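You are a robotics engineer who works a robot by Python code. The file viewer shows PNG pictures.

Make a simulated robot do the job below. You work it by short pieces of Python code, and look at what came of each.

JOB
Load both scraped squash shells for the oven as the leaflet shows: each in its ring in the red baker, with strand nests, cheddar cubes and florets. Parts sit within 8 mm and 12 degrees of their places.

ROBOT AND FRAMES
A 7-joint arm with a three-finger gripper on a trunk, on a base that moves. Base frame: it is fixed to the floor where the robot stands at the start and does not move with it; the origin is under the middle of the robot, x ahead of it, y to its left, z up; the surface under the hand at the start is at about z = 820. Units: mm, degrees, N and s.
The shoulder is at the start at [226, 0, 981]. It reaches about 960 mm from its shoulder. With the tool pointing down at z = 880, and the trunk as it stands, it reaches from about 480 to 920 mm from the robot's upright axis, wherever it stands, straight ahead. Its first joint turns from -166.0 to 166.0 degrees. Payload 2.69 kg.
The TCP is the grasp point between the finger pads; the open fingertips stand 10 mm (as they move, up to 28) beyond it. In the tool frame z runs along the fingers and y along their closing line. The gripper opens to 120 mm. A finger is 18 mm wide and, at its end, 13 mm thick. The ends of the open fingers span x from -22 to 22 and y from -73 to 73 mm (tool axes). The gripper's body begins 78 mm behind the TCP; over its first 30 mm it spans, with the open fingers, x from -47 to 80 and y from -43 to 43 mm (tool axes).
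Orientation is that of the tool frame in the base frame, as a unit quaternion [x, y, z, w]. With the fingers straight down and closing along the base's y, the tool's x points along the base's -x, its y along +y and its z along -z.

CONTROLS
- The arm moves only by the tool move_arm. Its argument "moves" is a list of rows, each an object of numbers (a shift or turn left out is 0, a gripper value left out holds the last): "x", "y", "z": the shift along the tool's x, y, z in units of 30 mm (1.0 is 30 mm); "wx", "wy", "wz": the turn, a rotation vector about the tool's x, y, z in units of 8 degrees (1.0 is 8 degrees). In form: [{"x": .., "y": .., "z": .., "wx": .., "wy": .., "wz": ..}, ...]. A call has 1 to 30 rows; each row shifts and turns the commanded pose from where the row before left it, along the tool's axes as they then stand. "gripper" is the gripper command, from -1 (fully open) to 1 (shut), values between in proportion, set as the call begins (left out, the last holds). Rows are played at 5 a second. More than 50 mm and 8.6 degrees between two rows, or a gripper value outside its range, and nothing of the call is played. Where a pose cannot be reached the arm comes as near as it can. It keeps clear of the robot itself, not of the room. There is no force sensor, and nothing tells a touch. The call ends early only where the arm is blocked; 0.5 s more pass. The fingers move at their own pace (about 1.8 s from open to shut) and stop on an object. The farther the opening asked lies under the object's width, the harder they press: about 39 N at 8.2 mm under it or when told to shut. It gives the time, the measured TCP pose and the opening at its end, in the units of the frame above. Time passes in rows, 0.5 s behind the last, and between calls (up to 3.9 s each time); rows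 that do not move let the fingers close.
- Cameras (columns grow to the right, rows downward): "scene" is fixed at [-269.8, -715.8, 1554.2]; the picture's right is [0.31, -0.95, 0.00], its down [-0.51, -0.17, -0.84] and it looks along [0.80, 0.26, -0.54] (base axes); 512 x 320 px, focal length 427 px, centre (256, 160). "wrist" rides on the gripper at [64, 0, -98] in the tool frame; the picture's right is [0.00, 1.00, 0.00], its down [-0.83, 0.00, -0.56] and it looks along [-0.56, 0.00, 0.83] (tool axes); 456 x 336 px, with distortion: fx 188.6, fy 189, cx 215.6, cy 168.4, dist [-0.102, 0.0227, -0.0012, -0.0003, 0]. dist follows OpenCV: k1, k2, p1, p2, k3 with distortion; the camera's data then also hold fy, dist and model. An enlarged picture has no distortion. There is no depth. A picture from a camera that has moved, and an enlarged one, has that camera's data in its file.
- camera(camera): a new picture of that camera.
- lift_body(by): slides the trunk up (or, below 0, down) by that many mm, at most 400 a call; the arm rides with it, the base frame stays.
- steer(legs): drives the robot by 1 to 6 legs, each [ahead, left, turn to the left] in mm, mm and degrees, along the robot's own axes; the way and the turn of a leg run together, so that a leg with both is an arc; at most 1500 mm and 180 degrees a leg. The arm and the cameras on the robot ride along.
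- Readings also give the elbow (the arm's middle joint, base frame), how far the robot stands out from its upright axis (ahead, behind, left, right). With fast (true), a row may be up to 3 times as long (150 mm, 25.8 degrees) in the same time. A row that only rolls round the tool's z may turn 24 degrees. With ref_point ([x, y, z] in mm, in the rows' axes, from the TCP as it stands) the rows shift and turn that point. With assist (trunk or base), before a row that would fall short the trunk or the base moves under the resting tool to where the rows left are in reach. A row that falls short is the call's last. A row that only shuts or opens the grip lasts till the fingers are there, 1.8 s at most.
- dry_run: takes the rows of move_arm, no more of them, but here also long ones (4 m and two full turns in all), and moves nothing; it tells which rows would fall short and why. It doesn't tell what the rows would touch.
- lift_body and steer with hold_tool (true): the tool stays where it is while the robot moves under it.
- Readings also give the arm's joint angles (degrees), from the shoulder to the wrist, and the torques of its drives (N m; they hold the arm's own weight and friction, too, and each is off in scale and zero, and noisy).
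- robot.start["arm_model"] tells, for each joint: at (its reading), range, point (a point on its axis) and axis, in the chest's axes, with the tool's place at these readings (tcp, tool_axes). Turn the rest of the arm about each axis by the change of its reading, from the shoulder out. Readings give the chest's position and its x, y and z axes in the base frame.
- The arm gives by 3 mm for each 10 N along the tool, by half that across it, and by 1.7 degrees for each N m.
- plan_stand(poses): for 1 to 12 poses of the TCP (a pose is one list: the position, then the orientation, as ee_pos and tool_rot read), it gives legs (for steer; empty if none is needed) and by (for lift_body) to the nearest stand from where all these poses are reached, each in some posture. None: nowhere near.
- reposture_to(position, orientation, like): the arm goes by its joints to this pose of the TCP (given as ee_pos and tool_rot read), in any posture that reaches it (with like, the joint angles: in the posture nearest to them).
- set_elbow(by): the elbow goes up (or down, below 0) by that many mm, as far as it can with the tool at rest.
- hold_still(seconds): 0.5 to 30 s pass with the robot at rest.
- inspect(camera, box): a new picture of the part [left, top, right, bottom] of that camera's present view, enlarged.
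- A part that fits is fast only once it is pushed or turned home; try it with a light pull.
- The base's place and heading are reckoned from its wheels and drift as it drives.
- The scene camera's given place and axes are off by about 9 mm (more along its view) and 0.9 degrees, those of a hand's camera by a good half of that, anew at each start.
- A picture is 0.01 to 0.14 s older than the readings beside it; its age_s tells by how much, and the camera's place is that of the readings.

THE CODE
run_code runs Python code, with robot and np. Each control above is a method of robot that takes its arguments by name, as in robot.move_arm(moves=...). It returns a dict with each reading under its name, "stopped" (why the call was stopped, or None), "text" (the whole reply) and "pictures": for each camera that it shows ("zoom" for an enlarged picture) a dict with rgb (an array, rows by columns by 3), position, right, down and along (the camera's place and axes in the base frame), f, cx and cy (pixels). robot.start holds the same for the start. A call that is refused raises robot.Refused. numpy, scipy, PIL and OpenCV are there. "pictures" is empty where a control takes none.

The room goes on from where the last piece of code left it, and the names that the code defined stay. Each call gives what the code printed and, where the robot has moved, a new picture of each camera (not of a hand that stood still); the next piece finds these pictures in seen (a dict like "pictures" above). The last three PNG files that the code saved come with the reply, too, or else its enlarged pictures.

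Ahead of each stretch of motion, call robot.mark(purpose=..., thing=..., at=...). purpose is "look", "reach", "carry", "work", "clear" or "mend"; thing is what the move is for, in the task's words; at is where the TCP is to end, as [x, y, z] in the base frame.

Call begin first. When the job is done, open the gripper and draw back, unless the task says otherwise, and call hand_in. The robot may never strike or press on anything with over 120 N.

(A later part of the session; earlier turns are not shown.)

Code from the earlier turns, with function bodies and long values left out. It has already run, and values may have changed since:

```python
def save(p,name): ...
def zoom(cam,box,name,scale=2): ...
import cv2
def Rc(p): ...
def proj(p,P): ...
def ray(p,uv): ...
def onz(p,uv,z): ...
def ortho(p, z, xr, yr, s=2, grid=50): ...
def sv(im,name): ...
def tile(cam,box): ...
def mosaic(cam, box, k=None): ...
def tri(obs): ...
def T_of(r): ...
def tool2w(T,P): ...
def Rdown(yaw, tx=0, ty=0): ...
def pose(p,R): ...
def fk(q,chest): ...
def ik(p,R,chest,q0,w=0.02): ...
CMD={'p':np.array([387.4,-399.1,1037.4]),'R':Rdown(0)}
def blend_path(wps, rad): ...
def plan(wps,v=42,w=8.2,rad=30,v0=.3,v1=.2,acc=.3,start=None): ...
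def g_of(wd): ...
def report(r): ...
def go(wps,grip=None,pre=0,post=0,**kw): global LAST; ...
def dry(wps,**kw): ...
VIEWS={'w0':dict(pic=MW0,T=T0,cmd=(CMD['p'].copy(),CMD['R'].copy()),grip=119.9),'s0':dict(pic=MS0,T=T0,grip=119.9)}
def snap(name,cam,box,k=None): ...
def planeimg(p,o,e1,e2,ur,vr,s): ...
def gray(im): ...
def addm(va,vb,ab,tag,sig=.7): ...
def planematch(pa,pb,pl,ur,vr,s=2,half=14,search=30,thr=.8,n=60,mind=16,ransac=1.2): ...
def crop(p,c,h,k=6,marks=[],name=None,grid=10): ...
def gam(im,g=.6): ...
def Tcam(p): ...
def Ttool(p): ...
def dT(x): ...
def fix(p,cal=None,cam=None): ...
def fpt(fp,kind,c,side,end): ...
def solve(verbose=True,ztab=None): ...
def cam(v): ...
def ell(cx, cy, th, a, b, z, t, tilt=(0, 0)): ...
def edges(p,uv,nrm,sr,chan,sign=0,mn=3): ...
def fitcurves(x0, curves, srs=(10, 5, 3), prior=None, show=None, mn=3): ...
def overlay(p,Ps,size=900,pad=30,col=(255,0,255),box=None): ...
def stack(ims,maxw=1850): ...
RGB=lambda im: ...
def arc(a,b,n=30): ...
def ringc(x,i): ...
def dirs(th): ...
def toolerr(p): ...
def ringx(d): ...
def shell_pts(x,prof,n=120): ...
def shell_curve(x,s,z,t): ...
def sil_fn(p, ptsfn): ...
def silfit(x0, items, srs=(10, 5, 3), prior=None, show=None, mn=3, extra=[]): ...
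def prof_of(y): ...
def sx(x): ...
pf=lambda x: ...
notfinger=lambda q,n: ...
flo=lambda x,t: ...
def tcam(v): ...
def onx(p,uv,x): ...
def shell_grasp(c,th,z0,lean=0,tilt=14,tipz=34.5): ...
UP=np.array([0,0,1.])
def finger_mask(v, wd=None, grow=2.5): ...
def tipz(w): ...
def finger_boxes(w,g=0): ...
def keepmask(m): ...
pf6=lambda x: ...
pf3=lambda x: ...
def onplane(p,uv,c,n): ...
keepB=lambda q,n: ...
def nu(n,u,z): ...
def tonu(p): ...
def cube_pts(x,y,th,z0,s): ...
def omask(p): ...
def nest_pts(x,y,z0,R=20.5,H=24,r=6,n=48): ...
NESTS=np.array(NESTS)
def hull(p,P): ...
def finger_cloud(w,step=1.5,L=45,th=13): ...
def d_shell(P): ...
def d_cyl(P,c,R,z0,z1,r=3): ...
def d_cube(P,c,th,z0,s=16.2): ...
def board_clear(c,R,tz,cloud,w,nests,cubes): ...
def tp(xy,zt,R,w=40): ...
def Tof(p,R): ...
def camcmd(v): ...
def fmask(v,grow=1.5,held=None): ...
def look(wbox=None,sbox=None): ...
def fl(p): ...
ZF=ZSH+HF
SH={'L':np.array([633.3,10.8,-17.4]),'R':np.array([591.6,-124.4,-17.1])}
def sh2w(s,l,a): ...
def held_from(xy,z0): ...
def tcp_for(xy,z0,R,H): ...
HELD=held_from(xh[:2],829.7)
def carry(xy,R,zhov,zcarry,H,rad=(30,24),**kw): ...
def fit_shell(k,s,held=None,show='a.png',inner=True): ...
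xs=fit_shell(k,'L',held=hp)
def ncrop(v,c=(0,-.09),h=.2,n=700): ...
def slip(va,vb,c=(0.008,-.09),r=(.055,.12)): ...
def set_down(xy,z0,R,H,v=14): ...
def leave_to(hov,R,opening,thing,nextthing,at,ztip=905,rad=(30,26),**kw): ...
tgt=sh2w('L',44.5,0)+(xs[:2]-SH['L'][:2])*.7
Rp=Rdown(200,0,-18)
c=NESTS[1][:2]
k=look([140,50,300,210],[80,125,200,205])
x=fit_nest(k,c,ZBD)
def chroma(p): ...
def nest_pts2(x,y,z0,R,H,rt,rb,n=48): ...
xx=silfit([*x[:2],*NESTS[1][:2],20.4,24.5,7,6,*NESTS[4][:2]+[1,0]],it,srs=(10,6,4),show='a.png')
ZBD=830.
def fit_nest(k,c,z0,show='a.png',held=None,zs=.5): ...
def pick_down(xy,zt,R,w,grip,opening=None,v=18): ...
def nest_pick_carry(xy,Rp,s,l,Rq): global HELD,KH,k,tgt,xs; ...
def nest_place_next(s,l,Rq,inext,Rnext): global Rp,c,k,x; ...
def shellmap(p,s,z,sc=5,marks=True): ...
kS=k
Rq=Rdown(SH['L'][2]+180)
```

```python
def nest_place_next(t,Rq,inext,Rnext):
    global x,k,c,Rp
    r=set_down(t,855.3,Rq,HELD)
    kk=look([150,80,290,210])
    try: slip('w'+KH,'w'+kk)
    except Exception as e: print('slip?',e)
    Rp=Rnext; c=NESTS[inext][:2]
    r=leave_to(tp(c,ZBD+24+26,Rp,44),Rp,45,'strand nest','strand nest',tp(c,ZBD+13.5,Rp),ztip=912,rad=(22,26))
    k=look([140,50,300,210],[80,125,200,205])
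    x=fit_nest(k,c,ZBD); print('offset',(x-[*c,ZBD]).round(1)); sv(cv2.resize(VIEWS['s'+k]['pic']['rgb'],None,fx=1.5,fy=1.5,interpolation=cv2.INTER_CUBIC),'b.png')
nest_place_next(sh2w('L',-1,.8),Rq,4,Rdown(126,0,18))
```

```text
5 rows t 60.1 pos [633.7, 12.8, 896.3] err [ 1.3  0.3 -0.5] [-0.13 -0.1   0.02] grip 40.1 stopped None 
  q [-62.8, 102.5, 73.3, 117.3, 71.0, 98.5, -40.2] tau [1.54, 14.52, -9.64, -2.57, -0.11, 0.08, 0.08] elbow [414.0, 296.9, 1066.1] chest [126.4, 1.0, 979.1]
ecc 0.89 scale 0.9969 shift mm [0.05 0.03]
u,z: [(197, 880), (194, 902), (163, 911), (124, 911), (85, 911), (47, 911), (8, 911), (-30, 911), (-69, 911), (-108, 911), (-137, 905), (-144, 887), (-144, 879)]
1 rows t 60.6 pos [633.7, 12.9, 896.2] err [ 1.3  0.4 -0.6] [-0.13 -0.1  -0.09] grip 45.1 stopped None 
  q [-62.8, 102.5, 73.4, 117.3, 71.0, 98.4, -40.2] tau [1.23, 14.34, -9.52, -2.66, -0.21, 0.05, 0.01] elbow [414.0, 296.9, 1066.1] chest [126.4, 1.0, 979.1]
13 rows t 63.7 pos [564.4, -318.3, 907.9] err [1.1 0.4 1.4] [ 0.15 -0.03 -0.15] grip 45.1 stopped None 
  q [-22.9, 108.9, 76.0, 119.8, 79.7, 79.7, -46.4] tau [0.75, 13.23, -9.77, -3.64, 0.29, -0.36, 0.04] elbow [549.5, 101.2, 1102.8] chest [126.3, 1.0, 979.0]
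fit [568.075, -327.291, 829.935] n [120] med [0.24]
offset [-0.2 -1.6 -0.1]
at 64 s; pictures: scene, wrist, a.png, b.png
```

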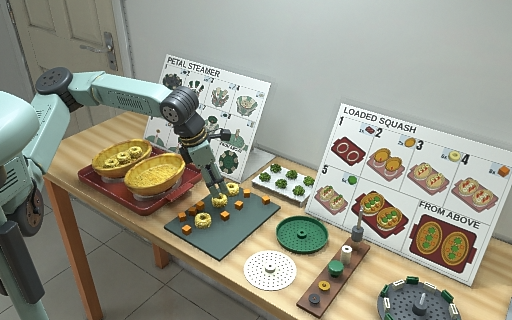

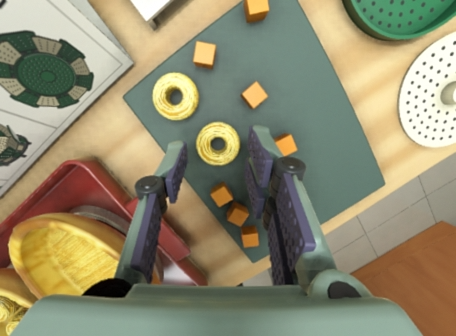

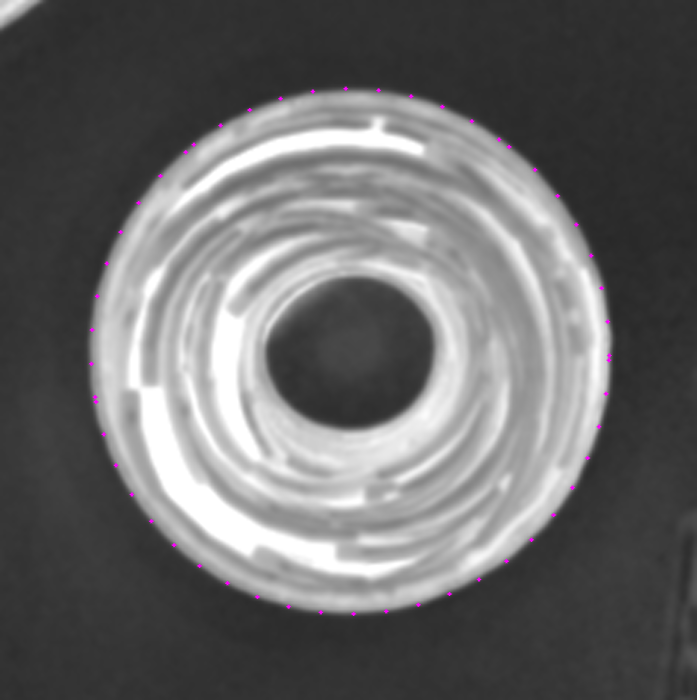

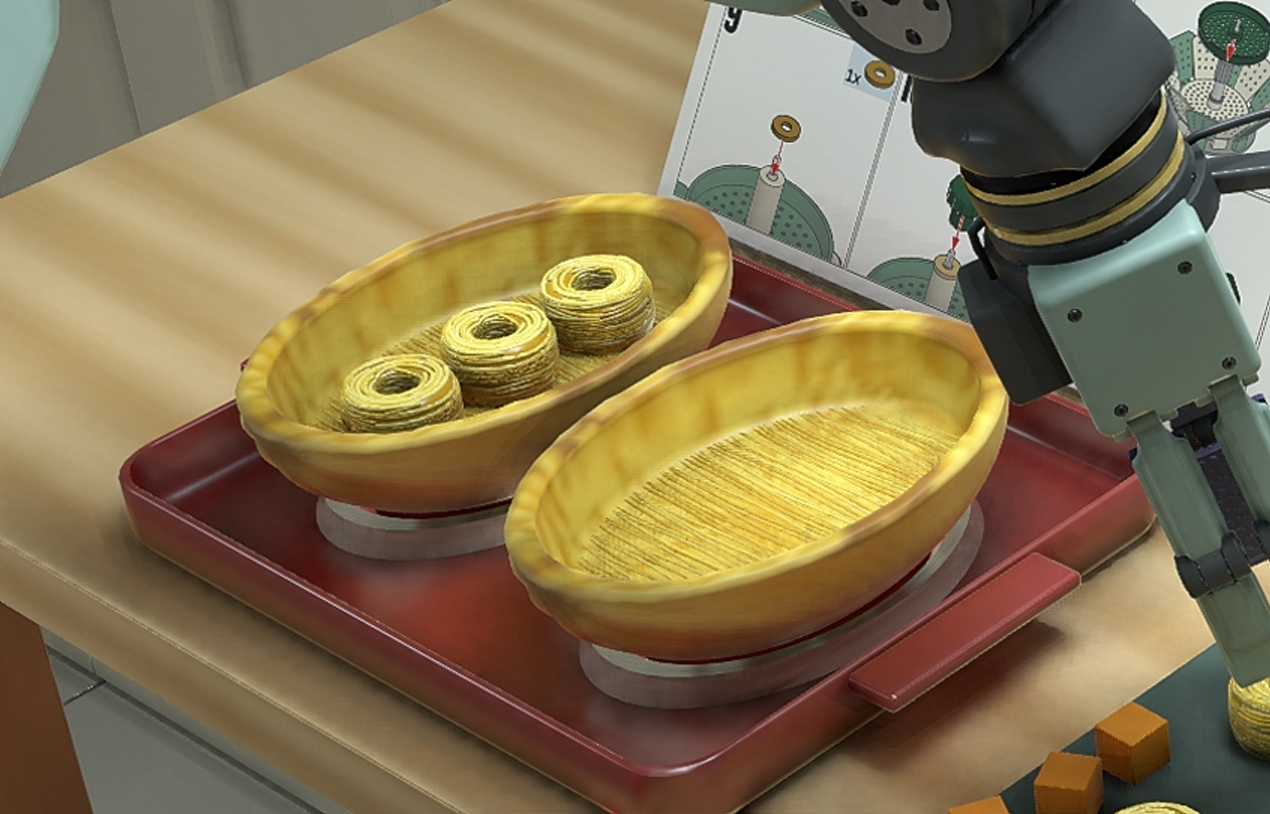

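```python
Rq=Rdown(SH['R'][2]+158,0,18)
nest_pick_carry(x[:2],Rp,'R',45,Rq)
sv(stack([shellmap(camcmd('w'+k),'R',ZF+27,4),shellmap(camcmd('w'+k),'R',ZF,4)]),'c.png')
```

```text
5 rows t 65.0 pos [564.1, -318.8, 869.1] err [ 1.1  1.5 -1. ] [ 0.15 -0.03 -0.15] grip 51.2 stopped None 
  q [-22.5, 106.9, 80.6, 122.1, 84.1, 76.7, -48.3] tau [1.28, 13.73, -10.13, -2.89, 0.29, -0.44, 0.0] elbow [554.2, 98.0, 1089.5] chest [126.4, 1.0, 979.0]
1 rows t 66.1 pos [564.1, -318.8, 869.2] err [ 1.1  1.5 -0.9] [ 0.15 -0.03 -0.15] grip 39.3 stopped None 
  q [-22.5, 106.9, 80.5, 122.1, 84.1, 76.7, -48.3] tau [1.23, 13.94, -10.01, -3.38, 0.26, -0.36, 0.1] elbow [554.2, 98.0, 1089.5] chest [126.4, 1.0, 979.0]
fit [567.669, -327.707, 829.831] n [78] med [0.32]
nest in tool [-4.1  0.6 40.9] [-0.4 -0.4]
u,z: [(-146, 841), (-146, 863), (-134, 894), (-99, 905), (-61, 905), (-24, 905), (13, 905), (43, 903), (54, 889), (54, 881)]
10 rows t 68.5 pos [628.9, -131.0, 921.7] err [ 0.7  0.7 -0.3] [ 0.12  0.13 -0.15] grip 39.3 stopped None 
  q [-51.5, 102.5, 68.4, 125.2, 78.2, 85.7, -38.4] tau [1.18, 13.31, -9.36, -3.43, 0.24, -0.47, 0.07] elbow [471.2, 252.6, 1068.4] chest [124.9, 0.3, 980.3]
fit [589.588, -125.073, 828.275, -15.541] n [56] med [0.71]
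shell offset [-2.  -0.7]
ecc 0.94 scale 1.0018 shift mm [ 0.07 -0.03]
at 68 s; pictures: scene, wrist, a.png, b.png, c.png
```

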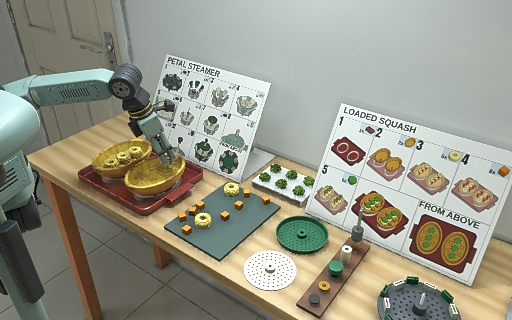

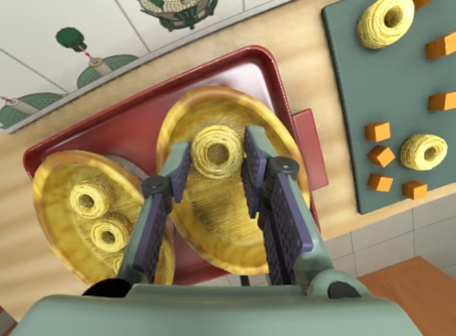

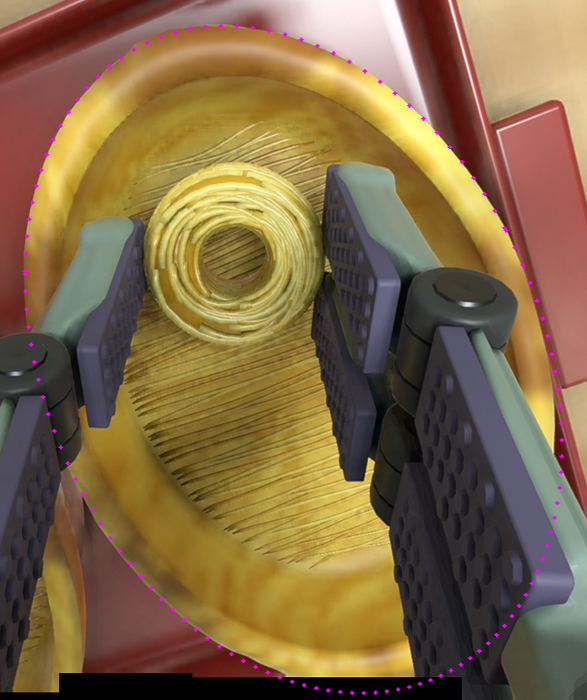

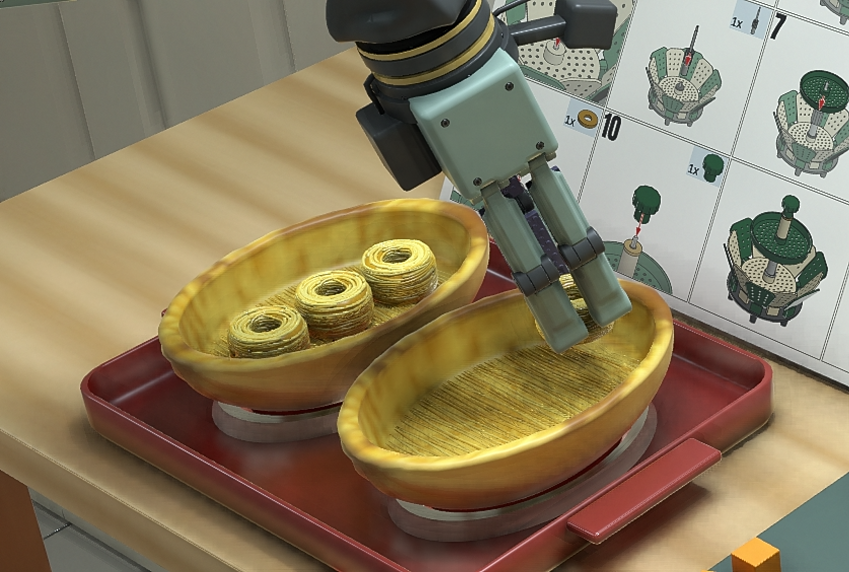

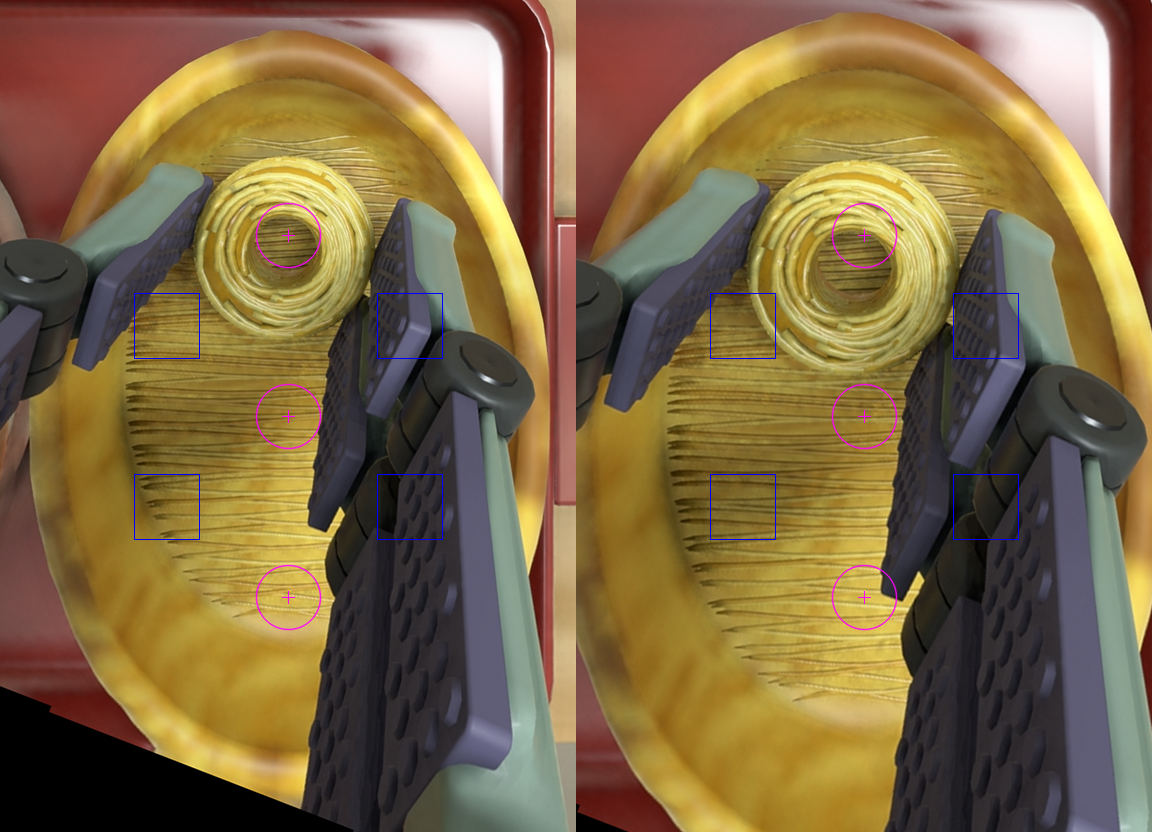

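```python
print([ (y,round(board_clear(NESTS[2],Rdown(y,0,-18),ZBD+13.5,finger_cloud(51),51,[5],range(8)),1)) for y in (172,175,177,179,181,184)])
nest_place_next(sh2w('R',45,0)+(xs[:2]-SH['R'][:2])*.7,Rq,2,Rdown(177.5,0,-18))
```

```text
[(172, np.float64(4.9)), (175, np.float64(6.6)), (177, np.float64(7.2)), (179, np.float64(6.8)), (181, np.float64(6.0)), (184, np.float64(4.7))]
5 rows t 69.8 pos [627.6, -132.5, 895.3] err [ 0.8 -0.4 -0.1] [ 0.12  0.13 -0.15] grip 39.3 stopped None 
  q [-51.8, 100.9, 71.6, 127.3, 81.3, 83.7, -39.3] tau [1.16, 12.61, -9.11, -2.53, 0.28, -0.49, -0.02] elbow [471.8, 254.0, 1059.4] chest [124.9, 0.4, 980.3]
ecc 0.96 scale 1.0006 shift mm [0.09 0.  ]
u,z: [(54, 880), (52, 902), (25, 911), (-5, 910), (-37, 910), (-69, 910), (-101, 910), (-133, 911), (-159, 904), (-165, 887), (-165, 879)]
1 rows t 70.4 pos [627.6, -132.5, 895.3] err [ 0.8 -0.4 -0.1] [ 0.12  0.13 -0.15] grip 44.8 stopped None 
  q [-51.8, 100.9, 71.6, 127.3, 81.3, 83.7, -39.3] tau [1.22, 13.26, -9.69, -2.95, 0.21, -0.4, 0.09] elbow [471.8, 254.0, 1059.4] chest [124.9, 0.4, 980.3]
11 rows t 73.1 pos [486.5, -320.0, 906.5] err [ 0.1 -0.1 -0. ] [ 0.09 -0.06  0.17] grip 44.8 stopped None 
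  q [-11.8, 107.5, 80.5, 106.4, 52.6, 92.4, -95.3] tau [0.71, 15.5, -10.05, -2.44, -0.57, -0.08, 0.1] elbow [570.9, 35.8, 1097.1] chest [124.9, 0.4, 980.5]
fit [479.081, -319.268, 830.008] n [120] med [0.71]
offset [1.2 0.3 0. ]
at 73 s; pictures: scene, wrist, a.png, b.png
```

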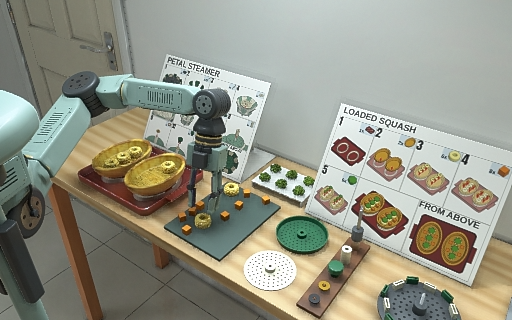

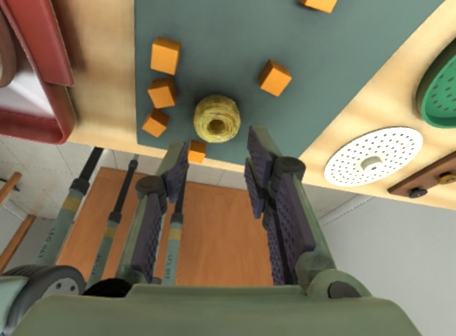

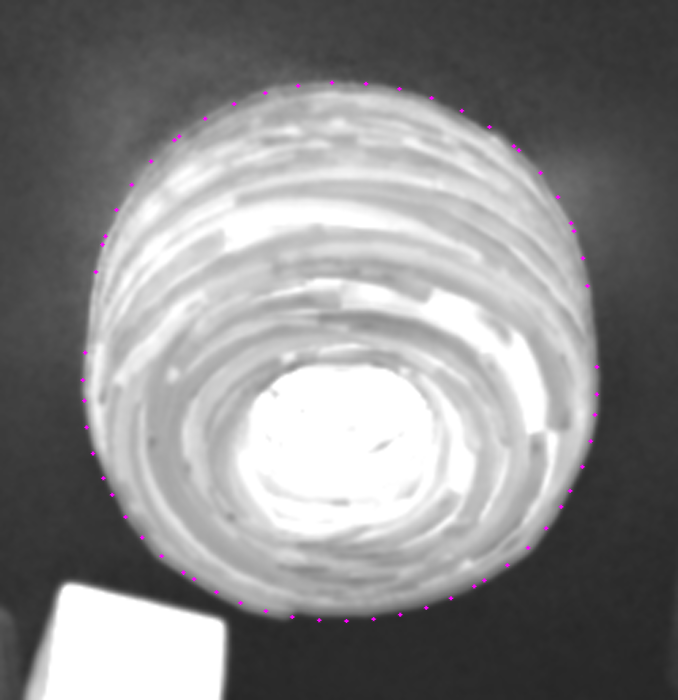

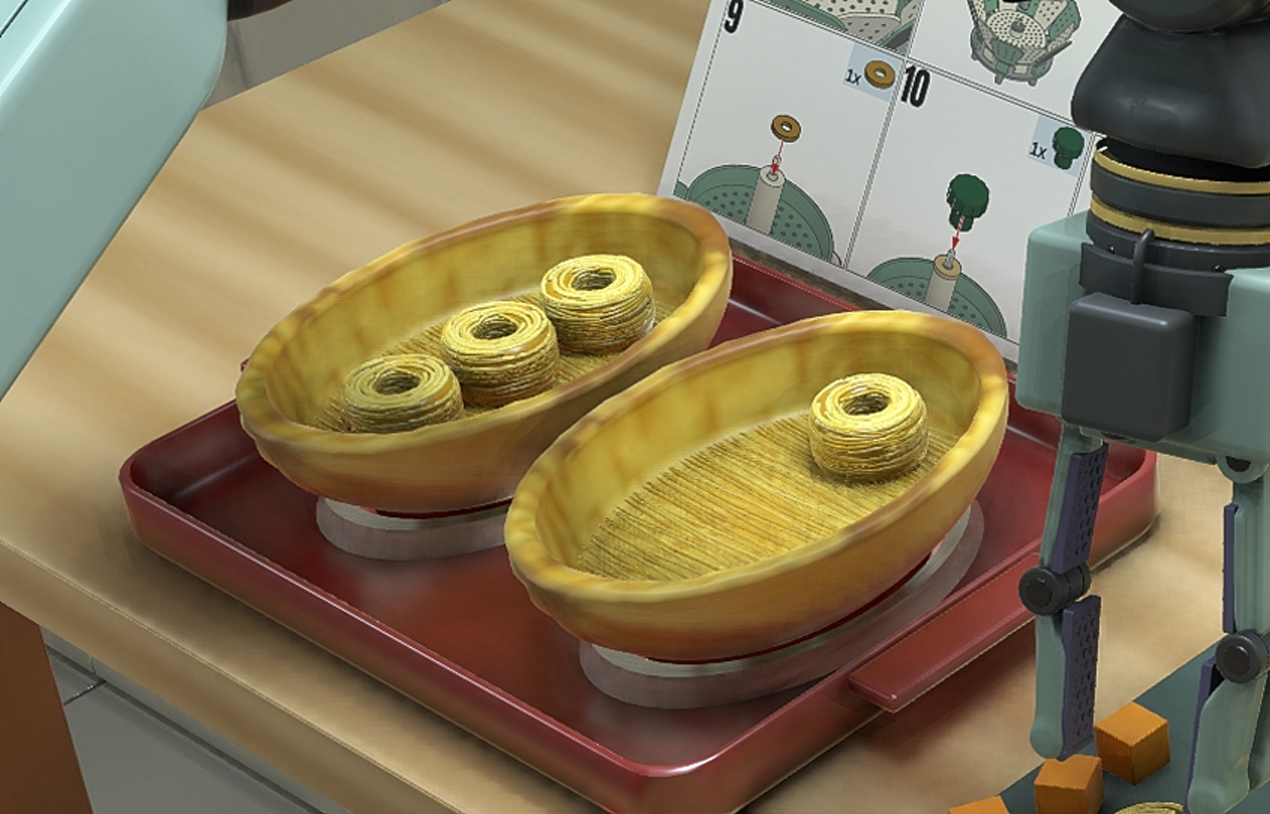

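```python
Rq=Rdown(SH['R'][2]+202,0,-18); kS=k
nest_pick_carry(x[:2],Rp,'R',-44.7,Rq)
sv(stack([shellmap(camcmd('w'+k),'R',ZF+23,4),shellmap(cam('s'+kS),'R',ZF+24,4),shellmap(cam('s'+kS),'L',ZF+24,4)]),'c.png')
```

```text
5 rows t 74.4 pos [487.9, -319.7, 870.1] err [ 0.2 -0.1 -0. ] [0.21 0.07 0.15] grip 50.6 stopped None 
  q [-12.0, 105.2, 84.0, 108.3, 55.8, 89.4, -94.9] tau [1.02, 15.32, -10.54, -2.21, -0.6, -0.11, 0.04] elbow [571.2, 39.6, 1079.1] chest [124.9, 0.4, 980.5]
1 rows t 75.5 pos [487.9, -319.7, 870.2] err [ 0.2 -0.1  0.1] [0.21 0.07 0.15] grip 39.8 stopped None 
  q [-12.0, 105.2, 84.0, 108.3, 55.8, 89.4, -94.9] tau [1.39, 15.51, -10.0, -2.35, -0.68, -0.02, 0.08] elbow [571.2, 39.6, 1079.1] chest [124.9, 0.4, 980.5]
fit [477.518, -319.205, 829.093] n [79] med [1.2]
nest in tool [ 2.7  0.  41.3] [-1.6  0.1]
u,z: [(-164, 842), (-164, 866), (-149, 897), (-110, 905), (-70, 905), (-30, 905), (9, 905), (41, 903), (54, 889), (54, 881)]
10 rows t 78.1 pos [558.8, -108.5, 921.9] err [-0.3  1.9 -0.1] [-0.13 -0.04  0.11] grip 39.8 stopped None 
  q [-45.9, 105.0, 73.9, 114.2, 51.6, 101.5, -79.9] tau [0.94, 14.67, -8.89, -2.78, -0.72, 0.01, 0.1] elbow [490.5, 222.6, 1083.7] chest [124.9, 0.4, 980.7]
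fit [590.174, -124.434, 826.393, -17.396] n [46] med [1.41]
shell offset [-1.4 -0. ]
ecc 0.82 scale 1.0028 shift mm [-0.02 -0.05]
at 78 s; pictures: scene, wrist, a.png, b.png, c.png
```

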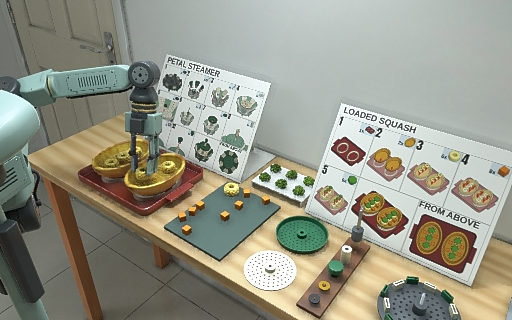

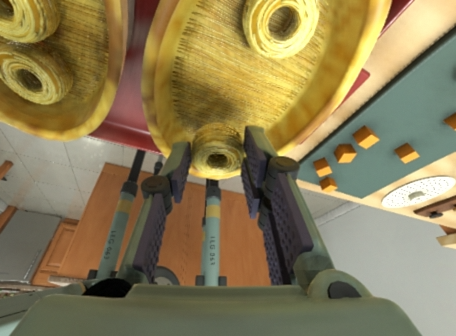

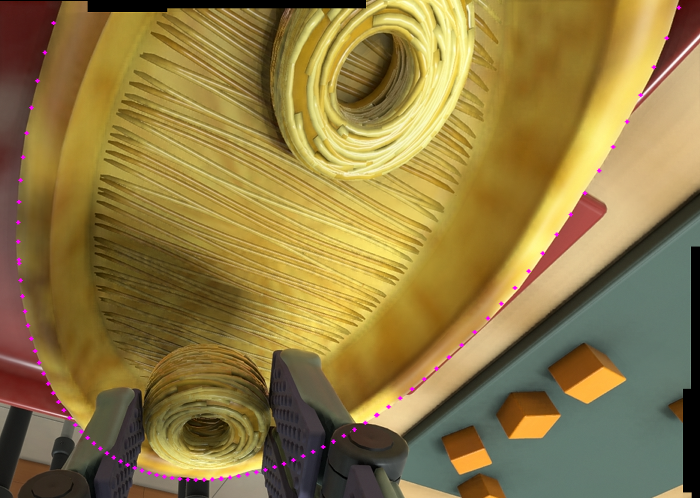

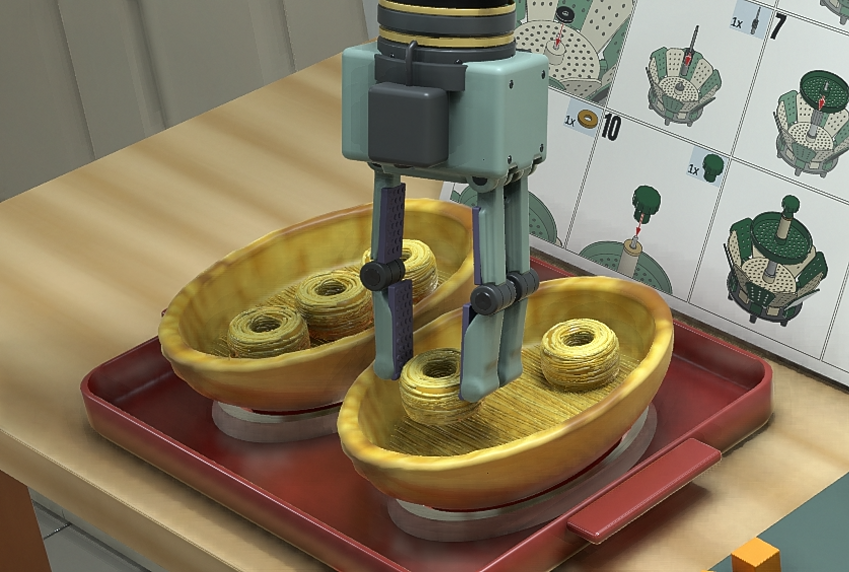

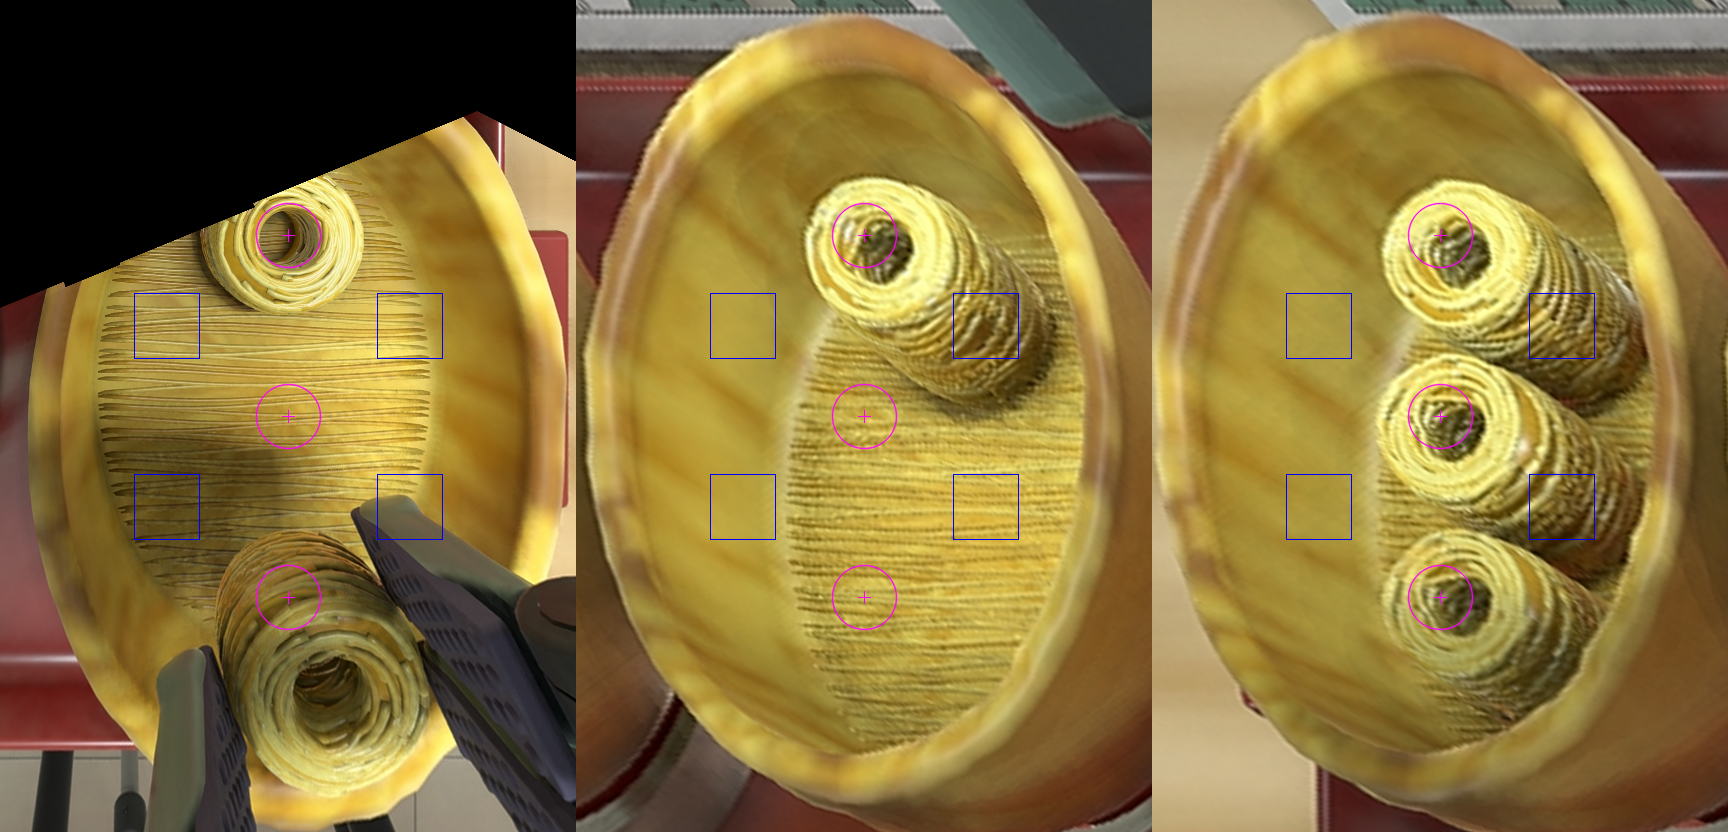

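```python
print([ (y,round(board_clear(NESTS[5],Rdown(y,0,0),ZBD+13.5,finger_cloud(51),51,[],range(8)),1)) for y in (110,115,120,125,130,190,200,210,220,230)])
nest_place_next(sh2w('R',-44.7,0)+(xs[:2]-SH['R'][:2])*.4,Rq,5,Rdown(118,0,0))
```

```text
[(110, np.float64(13.0)), (115, np.float64(10.7)), (120, np.float64(8.2)), (125, np.float64(5.5)), (130, np.float64(2.5)), (190, np.float64(-2.7)), (200, np.float64(-2.7)), (210, np.float64(-2.7)), (220, np.float64(-2.1)), (230, np.float64(2.2))]
5 rows t 79.3 pos [558.8, -110.1, 895.3] err [ 0.3  0.3 -0.1] [-0.16  0.07 -0.  ] grip 39.8 stopped None 
  q [-46.0, 103.3, 76.6, 116.1, 54.2, 99.2, -79.9] tau [0.75, 14.23, -9.73, -2.14, -0.61, 0.02, 0.1] elbow [492.6, 225.9, 1071.5] chest [124.9, 0.4, 980.7]
ecc 0.85 scale 1.0009 shift mm [-0.01 -0.01]
u,z: [(55, 880), (52, 903), (34, 911), (13, 911), (-7, 911), (-29, 911), (-50, 911), (-72, 911), (-93, 911), (-115, 911), (-132, 905), (-138, 887), (-138, 879)]
1 rows t 79.9 pos [558.9, -110.1, 895.3] err [ 0.4  0.3 -0.1] [-0.16  0.07 -0.  ] grip 45.3 stopped None 
  q [-46.1, 103.3, 76.6, 116.1, 54.2, 99.2, -79.9] tau [1.35, 14.28, -9.41, -2.87, -0.62, 0.13, 0.02] elbow [492.6, 225.9, 1071.5] chest [124.9, 0.4, 980.7]
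13 rows t 83.0 pos [626.5, -337.1, 906.0] err [ 0.3  0.2 -1.9] [-0.14  0.22 -0.01] grip 45.3 stopped None 
  q [-8.0, 103.5, 79.2, 92.7, 75.6, 99.8, -25.4] tau [1.7, 18.78, -10.79, -1.93, -0.17, -0.04, 0.07] elbow [577.6, 13.8, 1070.1] chest [124.9, 0.4, 980.7]
fit [626.669, -338.232, 831.231] n [120] med [0.4]
offset [ 0.5 -0.9  1.2]
at 83 s; pictures: scene, wrist, a.png, b.png
```

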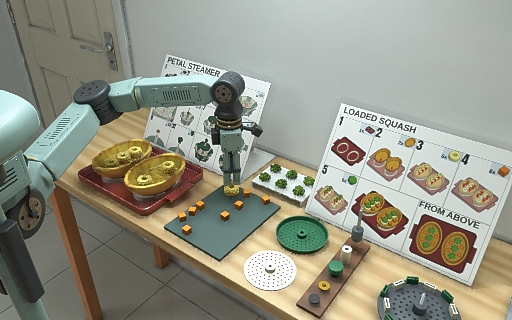

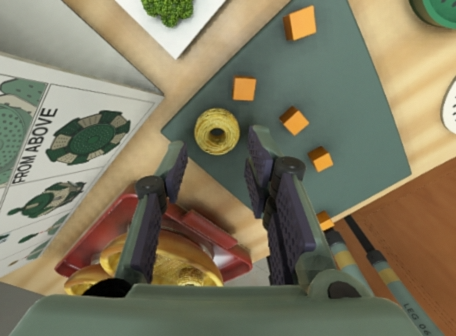

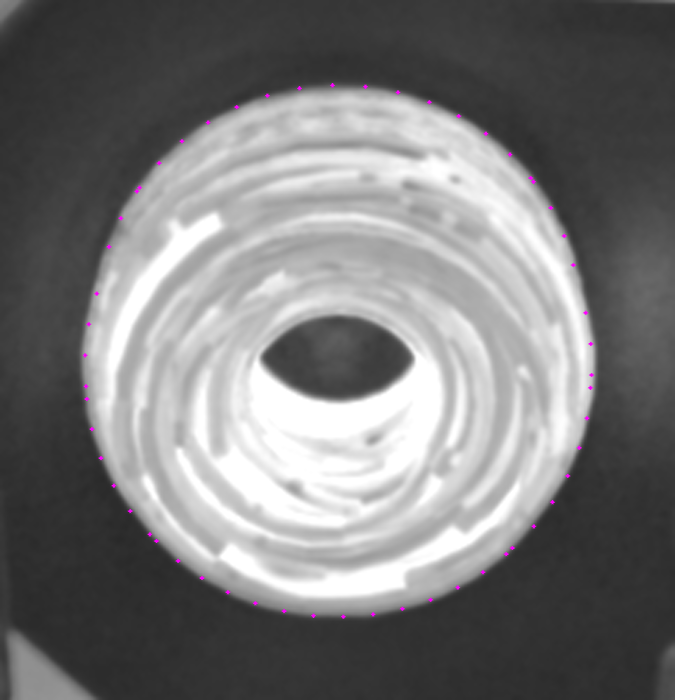

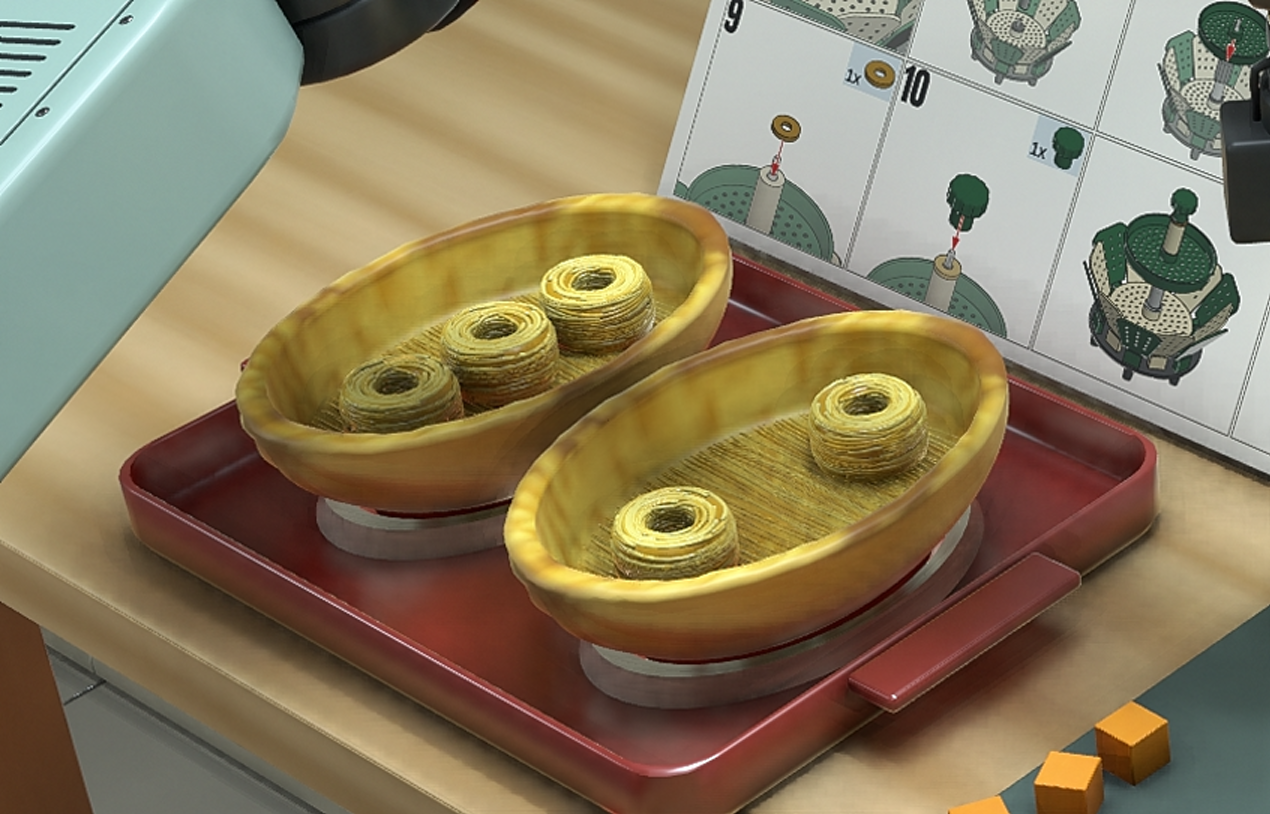

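```python
Rq=Rdown(SH['R'][2]+180); kS=k
nest_pick_carry(x[:2],Rp,'R',0,Rq)
sv(stack([shellmap(camcmd('w'+k),'R',ZF+23,4),shellmap(cam('s'+kS),'R',ZF+23,4)]),'c.png')
```

```text
5 rows t 84.3 pos [626.0, -338.8, 870.6] err [-0.7 -0.6 -0.9] [ 0.14 -0.22  0.15] grip 51.0 stopped None 
  q [-8.2, 100.7, 81.2, 94.7, 78.8, 97.9, -26.2] tau [1.17, 18.12, -10.5, -1.14, -0.1, -0.04, 0.04] elbow [578.8, 18.3, 1050.7] chest [125.8, -0.5, 978.7]
1 rows t 84.9 pos [626.0, -338.8, 870.6] err [-0.7 -0.6 -0.9] [ 0.14 -0.22  0.15] grip 39.7 stopped None 
  q [-8.2, 100.7, 81.2, 94.7, 78.8, 97.9, -26.2] tau [1.28, 18.87, -10.24, -1.28, -0.16, 0.1, 0.04] elbow [578.8, 18.3, 1050.7] chest [125.8, -0.5, 978.7]
fit [626.065, -337.93, 829.965] n [81] med [0.38]
nest in tool [-0.6  0.4 41.5] [-0.6  0.3]
u,z: [(-139, 842), (-138, 866), (-124, 897), (-90, 905), (-56, 905), (-21, 905), (12, 905), (39, 904), (53, 893), (54, 885)]
10 rows t 87.4 pos [591.1, -123.8, 926.1] err [-1.1  0.4 -1.3] [-0.15 -0.21 -0.04] grip 39.7 stopped None 
  q [-44.0, 104.4, 68.9, 119.2, 67.1, 100.4, -62.9] tau [1.05, 14.31, -9.5, -3.28, -0.18, 0.13, 0.04] elbow [497.8, 216.3, 1083.2] chest [126.1, 0.1, 981.5]
fit [590.728, -123.973, 828.735, -16.212] n [82] med [0.71]
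shell offset [-0.9  0.4]
ecc 0.9 scale 1.0006 shift mm [-0.02  0.01]
at 87 s; pictures: scene, wrist, a.png, b.png, c.png
```

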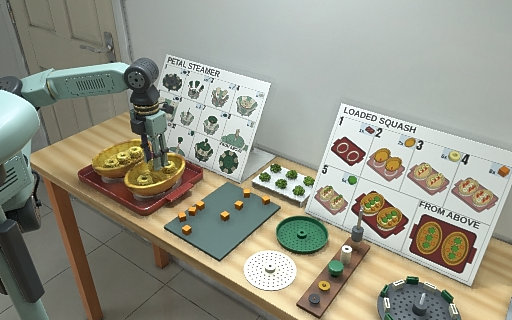

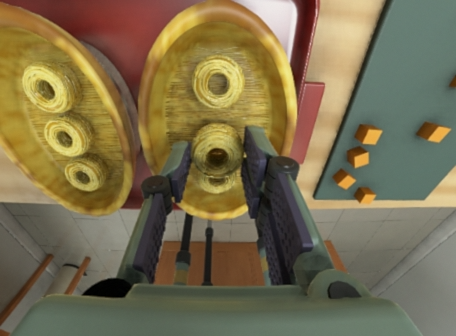

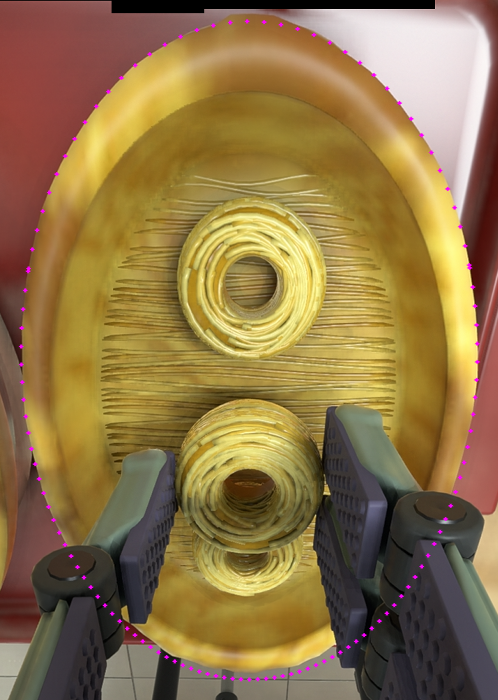

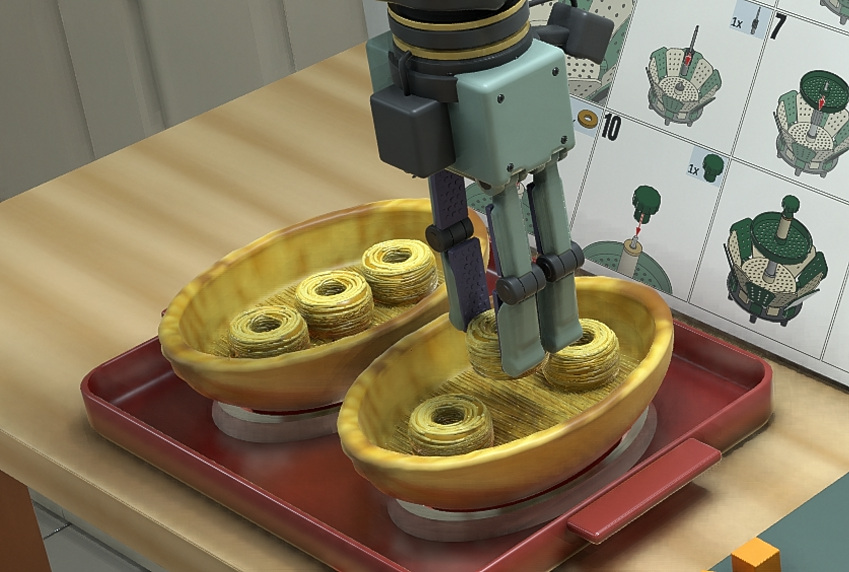

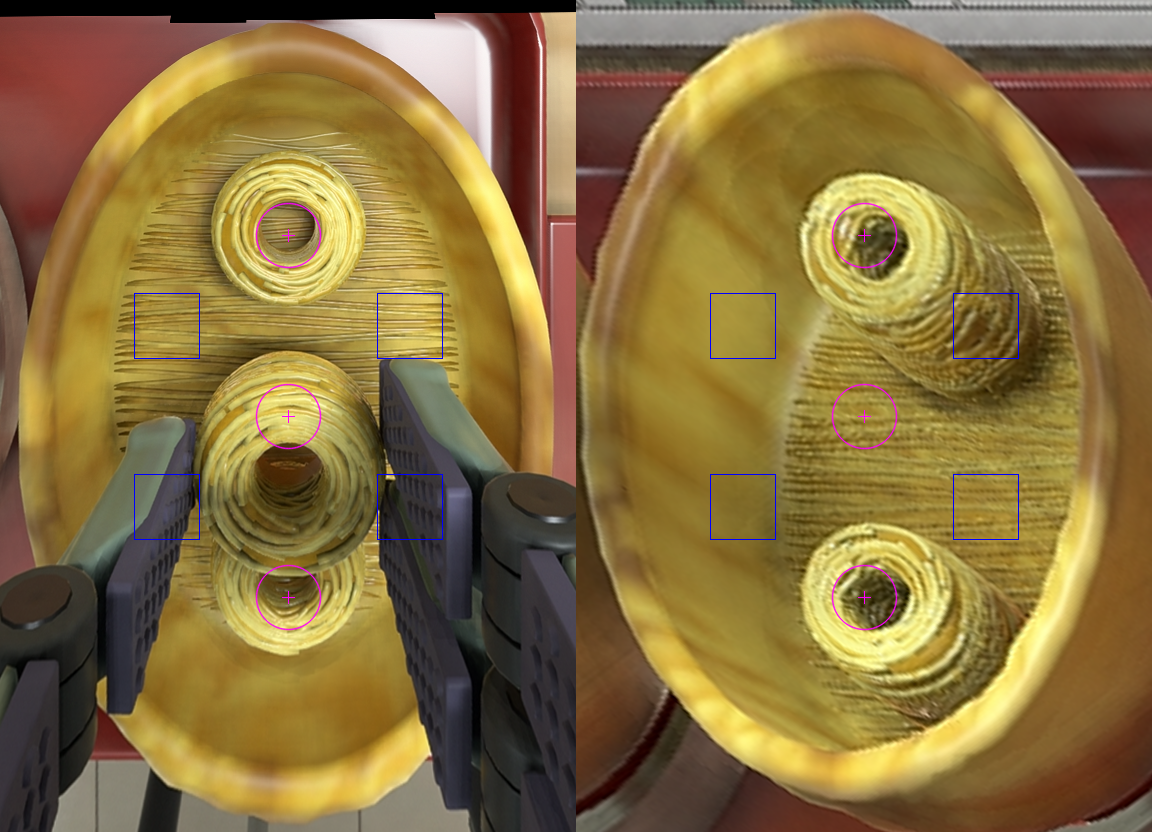

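```python
r=set_down(sh2w('R',1.6,0),855.6,Rq,HELD)
kk=look([150,80,290,210]); slip('w'+KH,'w'+kk)
WREL=20.
FCc=finger_cloud(WREL,step=1.5,L=30)
NP=[(-45,0),(0,0),(45,0)]
def cube_clear(l,a,zc,yaw,ty,dx=0,cloud=FCc,w=WREL,tx=0,r=3):
    R=Rdown(yaw,tx,ty); P=cloud@R.T+np.array([l,a,zc])+R[:,0]*dx-R[:,2]*tipz(w)
    return d_shell(P).min(),min(d_cyl(P,c,20,0,24.3,r).min() for c in NP)
res=[]
for yaw0 in (90,270,0,180):
    best=[]
    for dyaw in (-4,0,4):
      for ty in (-20,-15,-10,0,10,15,20):
        for da in (-3,-1.5,0,1.5):
          for dl in (-2,0,2):
            for zc in np.arange(18,32,1.):
                a,b=cube_clear(22.7+dl,30.4+da,zc,yaw0+dyaw,ty)
                if min(a,b)>=1.0: best.append((float(zc),abs(da)+abs(dl)+abs(dyaw)/2,dyaw,ty,da,dl,round(float(a),1),round(float(b),1))); break
    print(yaw0,sorted(best)[:6])
```

```text
5 rows t 88.7 pos [594.2, -124.1, 896.8] err [ 0.4  0.6 -0.3] [-0.15 -0.21 -0.15] grip 39.7 stopped None 
  q [-44.3, 102.4, 72.4, 121.1, 70.4, 98.1, -63.0] tau [0.98, 13.64, -9.26, -2.4, -0.13, -0.08, 0.06] elbow [501.1, 219.6, 1068.9] chest [126.2, 0.2, 981.5]
ecc 0.86 scale 0.9981 shift mm [-0.02  0.04]
90 [(22.0, 0.0, 0, 15, 0, 0, 1.8, 1.2), (22.0, 1.5, 0, 20, -1.5, 0, 1.9, 1.8), (22.0, 2.0, 0, 15, 0, -2, 2.0, 1.2), (22.0, 2.0, 0, 15, 0, 2, 1.6, 1.2), (22.0, 2.0, 4, 20, 0, 0, 1.4, 1.7), (22.0, 3.0, 0, 20, -3, 0, 3.3, 1.2)]
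270 [(29.0, 7.0, -4, 0, -3, -2, 1.2, 4.7), (30.0, 0.0, 0, 10, 0, 0, 3.8, 1.9), (30.0, 1.5, 0, 10, -1.5, 0, 4.1, 1.9), (30.0, 1.5, 0, 10, 1.5, 0, 3.6, 1.9), (30.0, 2.0, -4, 10, 0, 0, 4.0, 1.9), (30.0, 2.0, 0, 10, 0, -2, 3.9, 1.9)]
0 [(27.0, 5.0, -4, -10, -3, 0, 1.3, 1.1), (27.0, 5.0, 0, -10, -3, -2, 1.2, 1.1), (27.0, 7.0, -4, -10, -3, -2, 1.6, 1.1), (28.0, 1.5, 0, -15, -1.5, 0, 1.9, 1.4), (28.0, 1.5, 0, -10, -1.5, 0, 1.1, 2.1), (28.0, 2.0, 0, -15, 0, -2, 1.2, 1.4)]
180 [(26.0, 3.0, 0, 0, -3, 0, 2.2, 1.7), (26.0, 3.5, -4, 0, -1.5, 0, 1.0, 1.7), (26.0, 3.5, 0, 0, -1.5, -2, 1.3, 1.7), (26.0, 5.0, -4, 0, -3, 0, 2.4, 1.7), (26.0, 5.0, 0, 0, -3, -2, 2.7, 1.7), (26.0, 5.0, 0, 0, -3, 2, 1.7, 1.7)]
at 89 s; pictures: scene, wrist, 633_zoom.png, 634_zoom.png, 635_zoom.png
```

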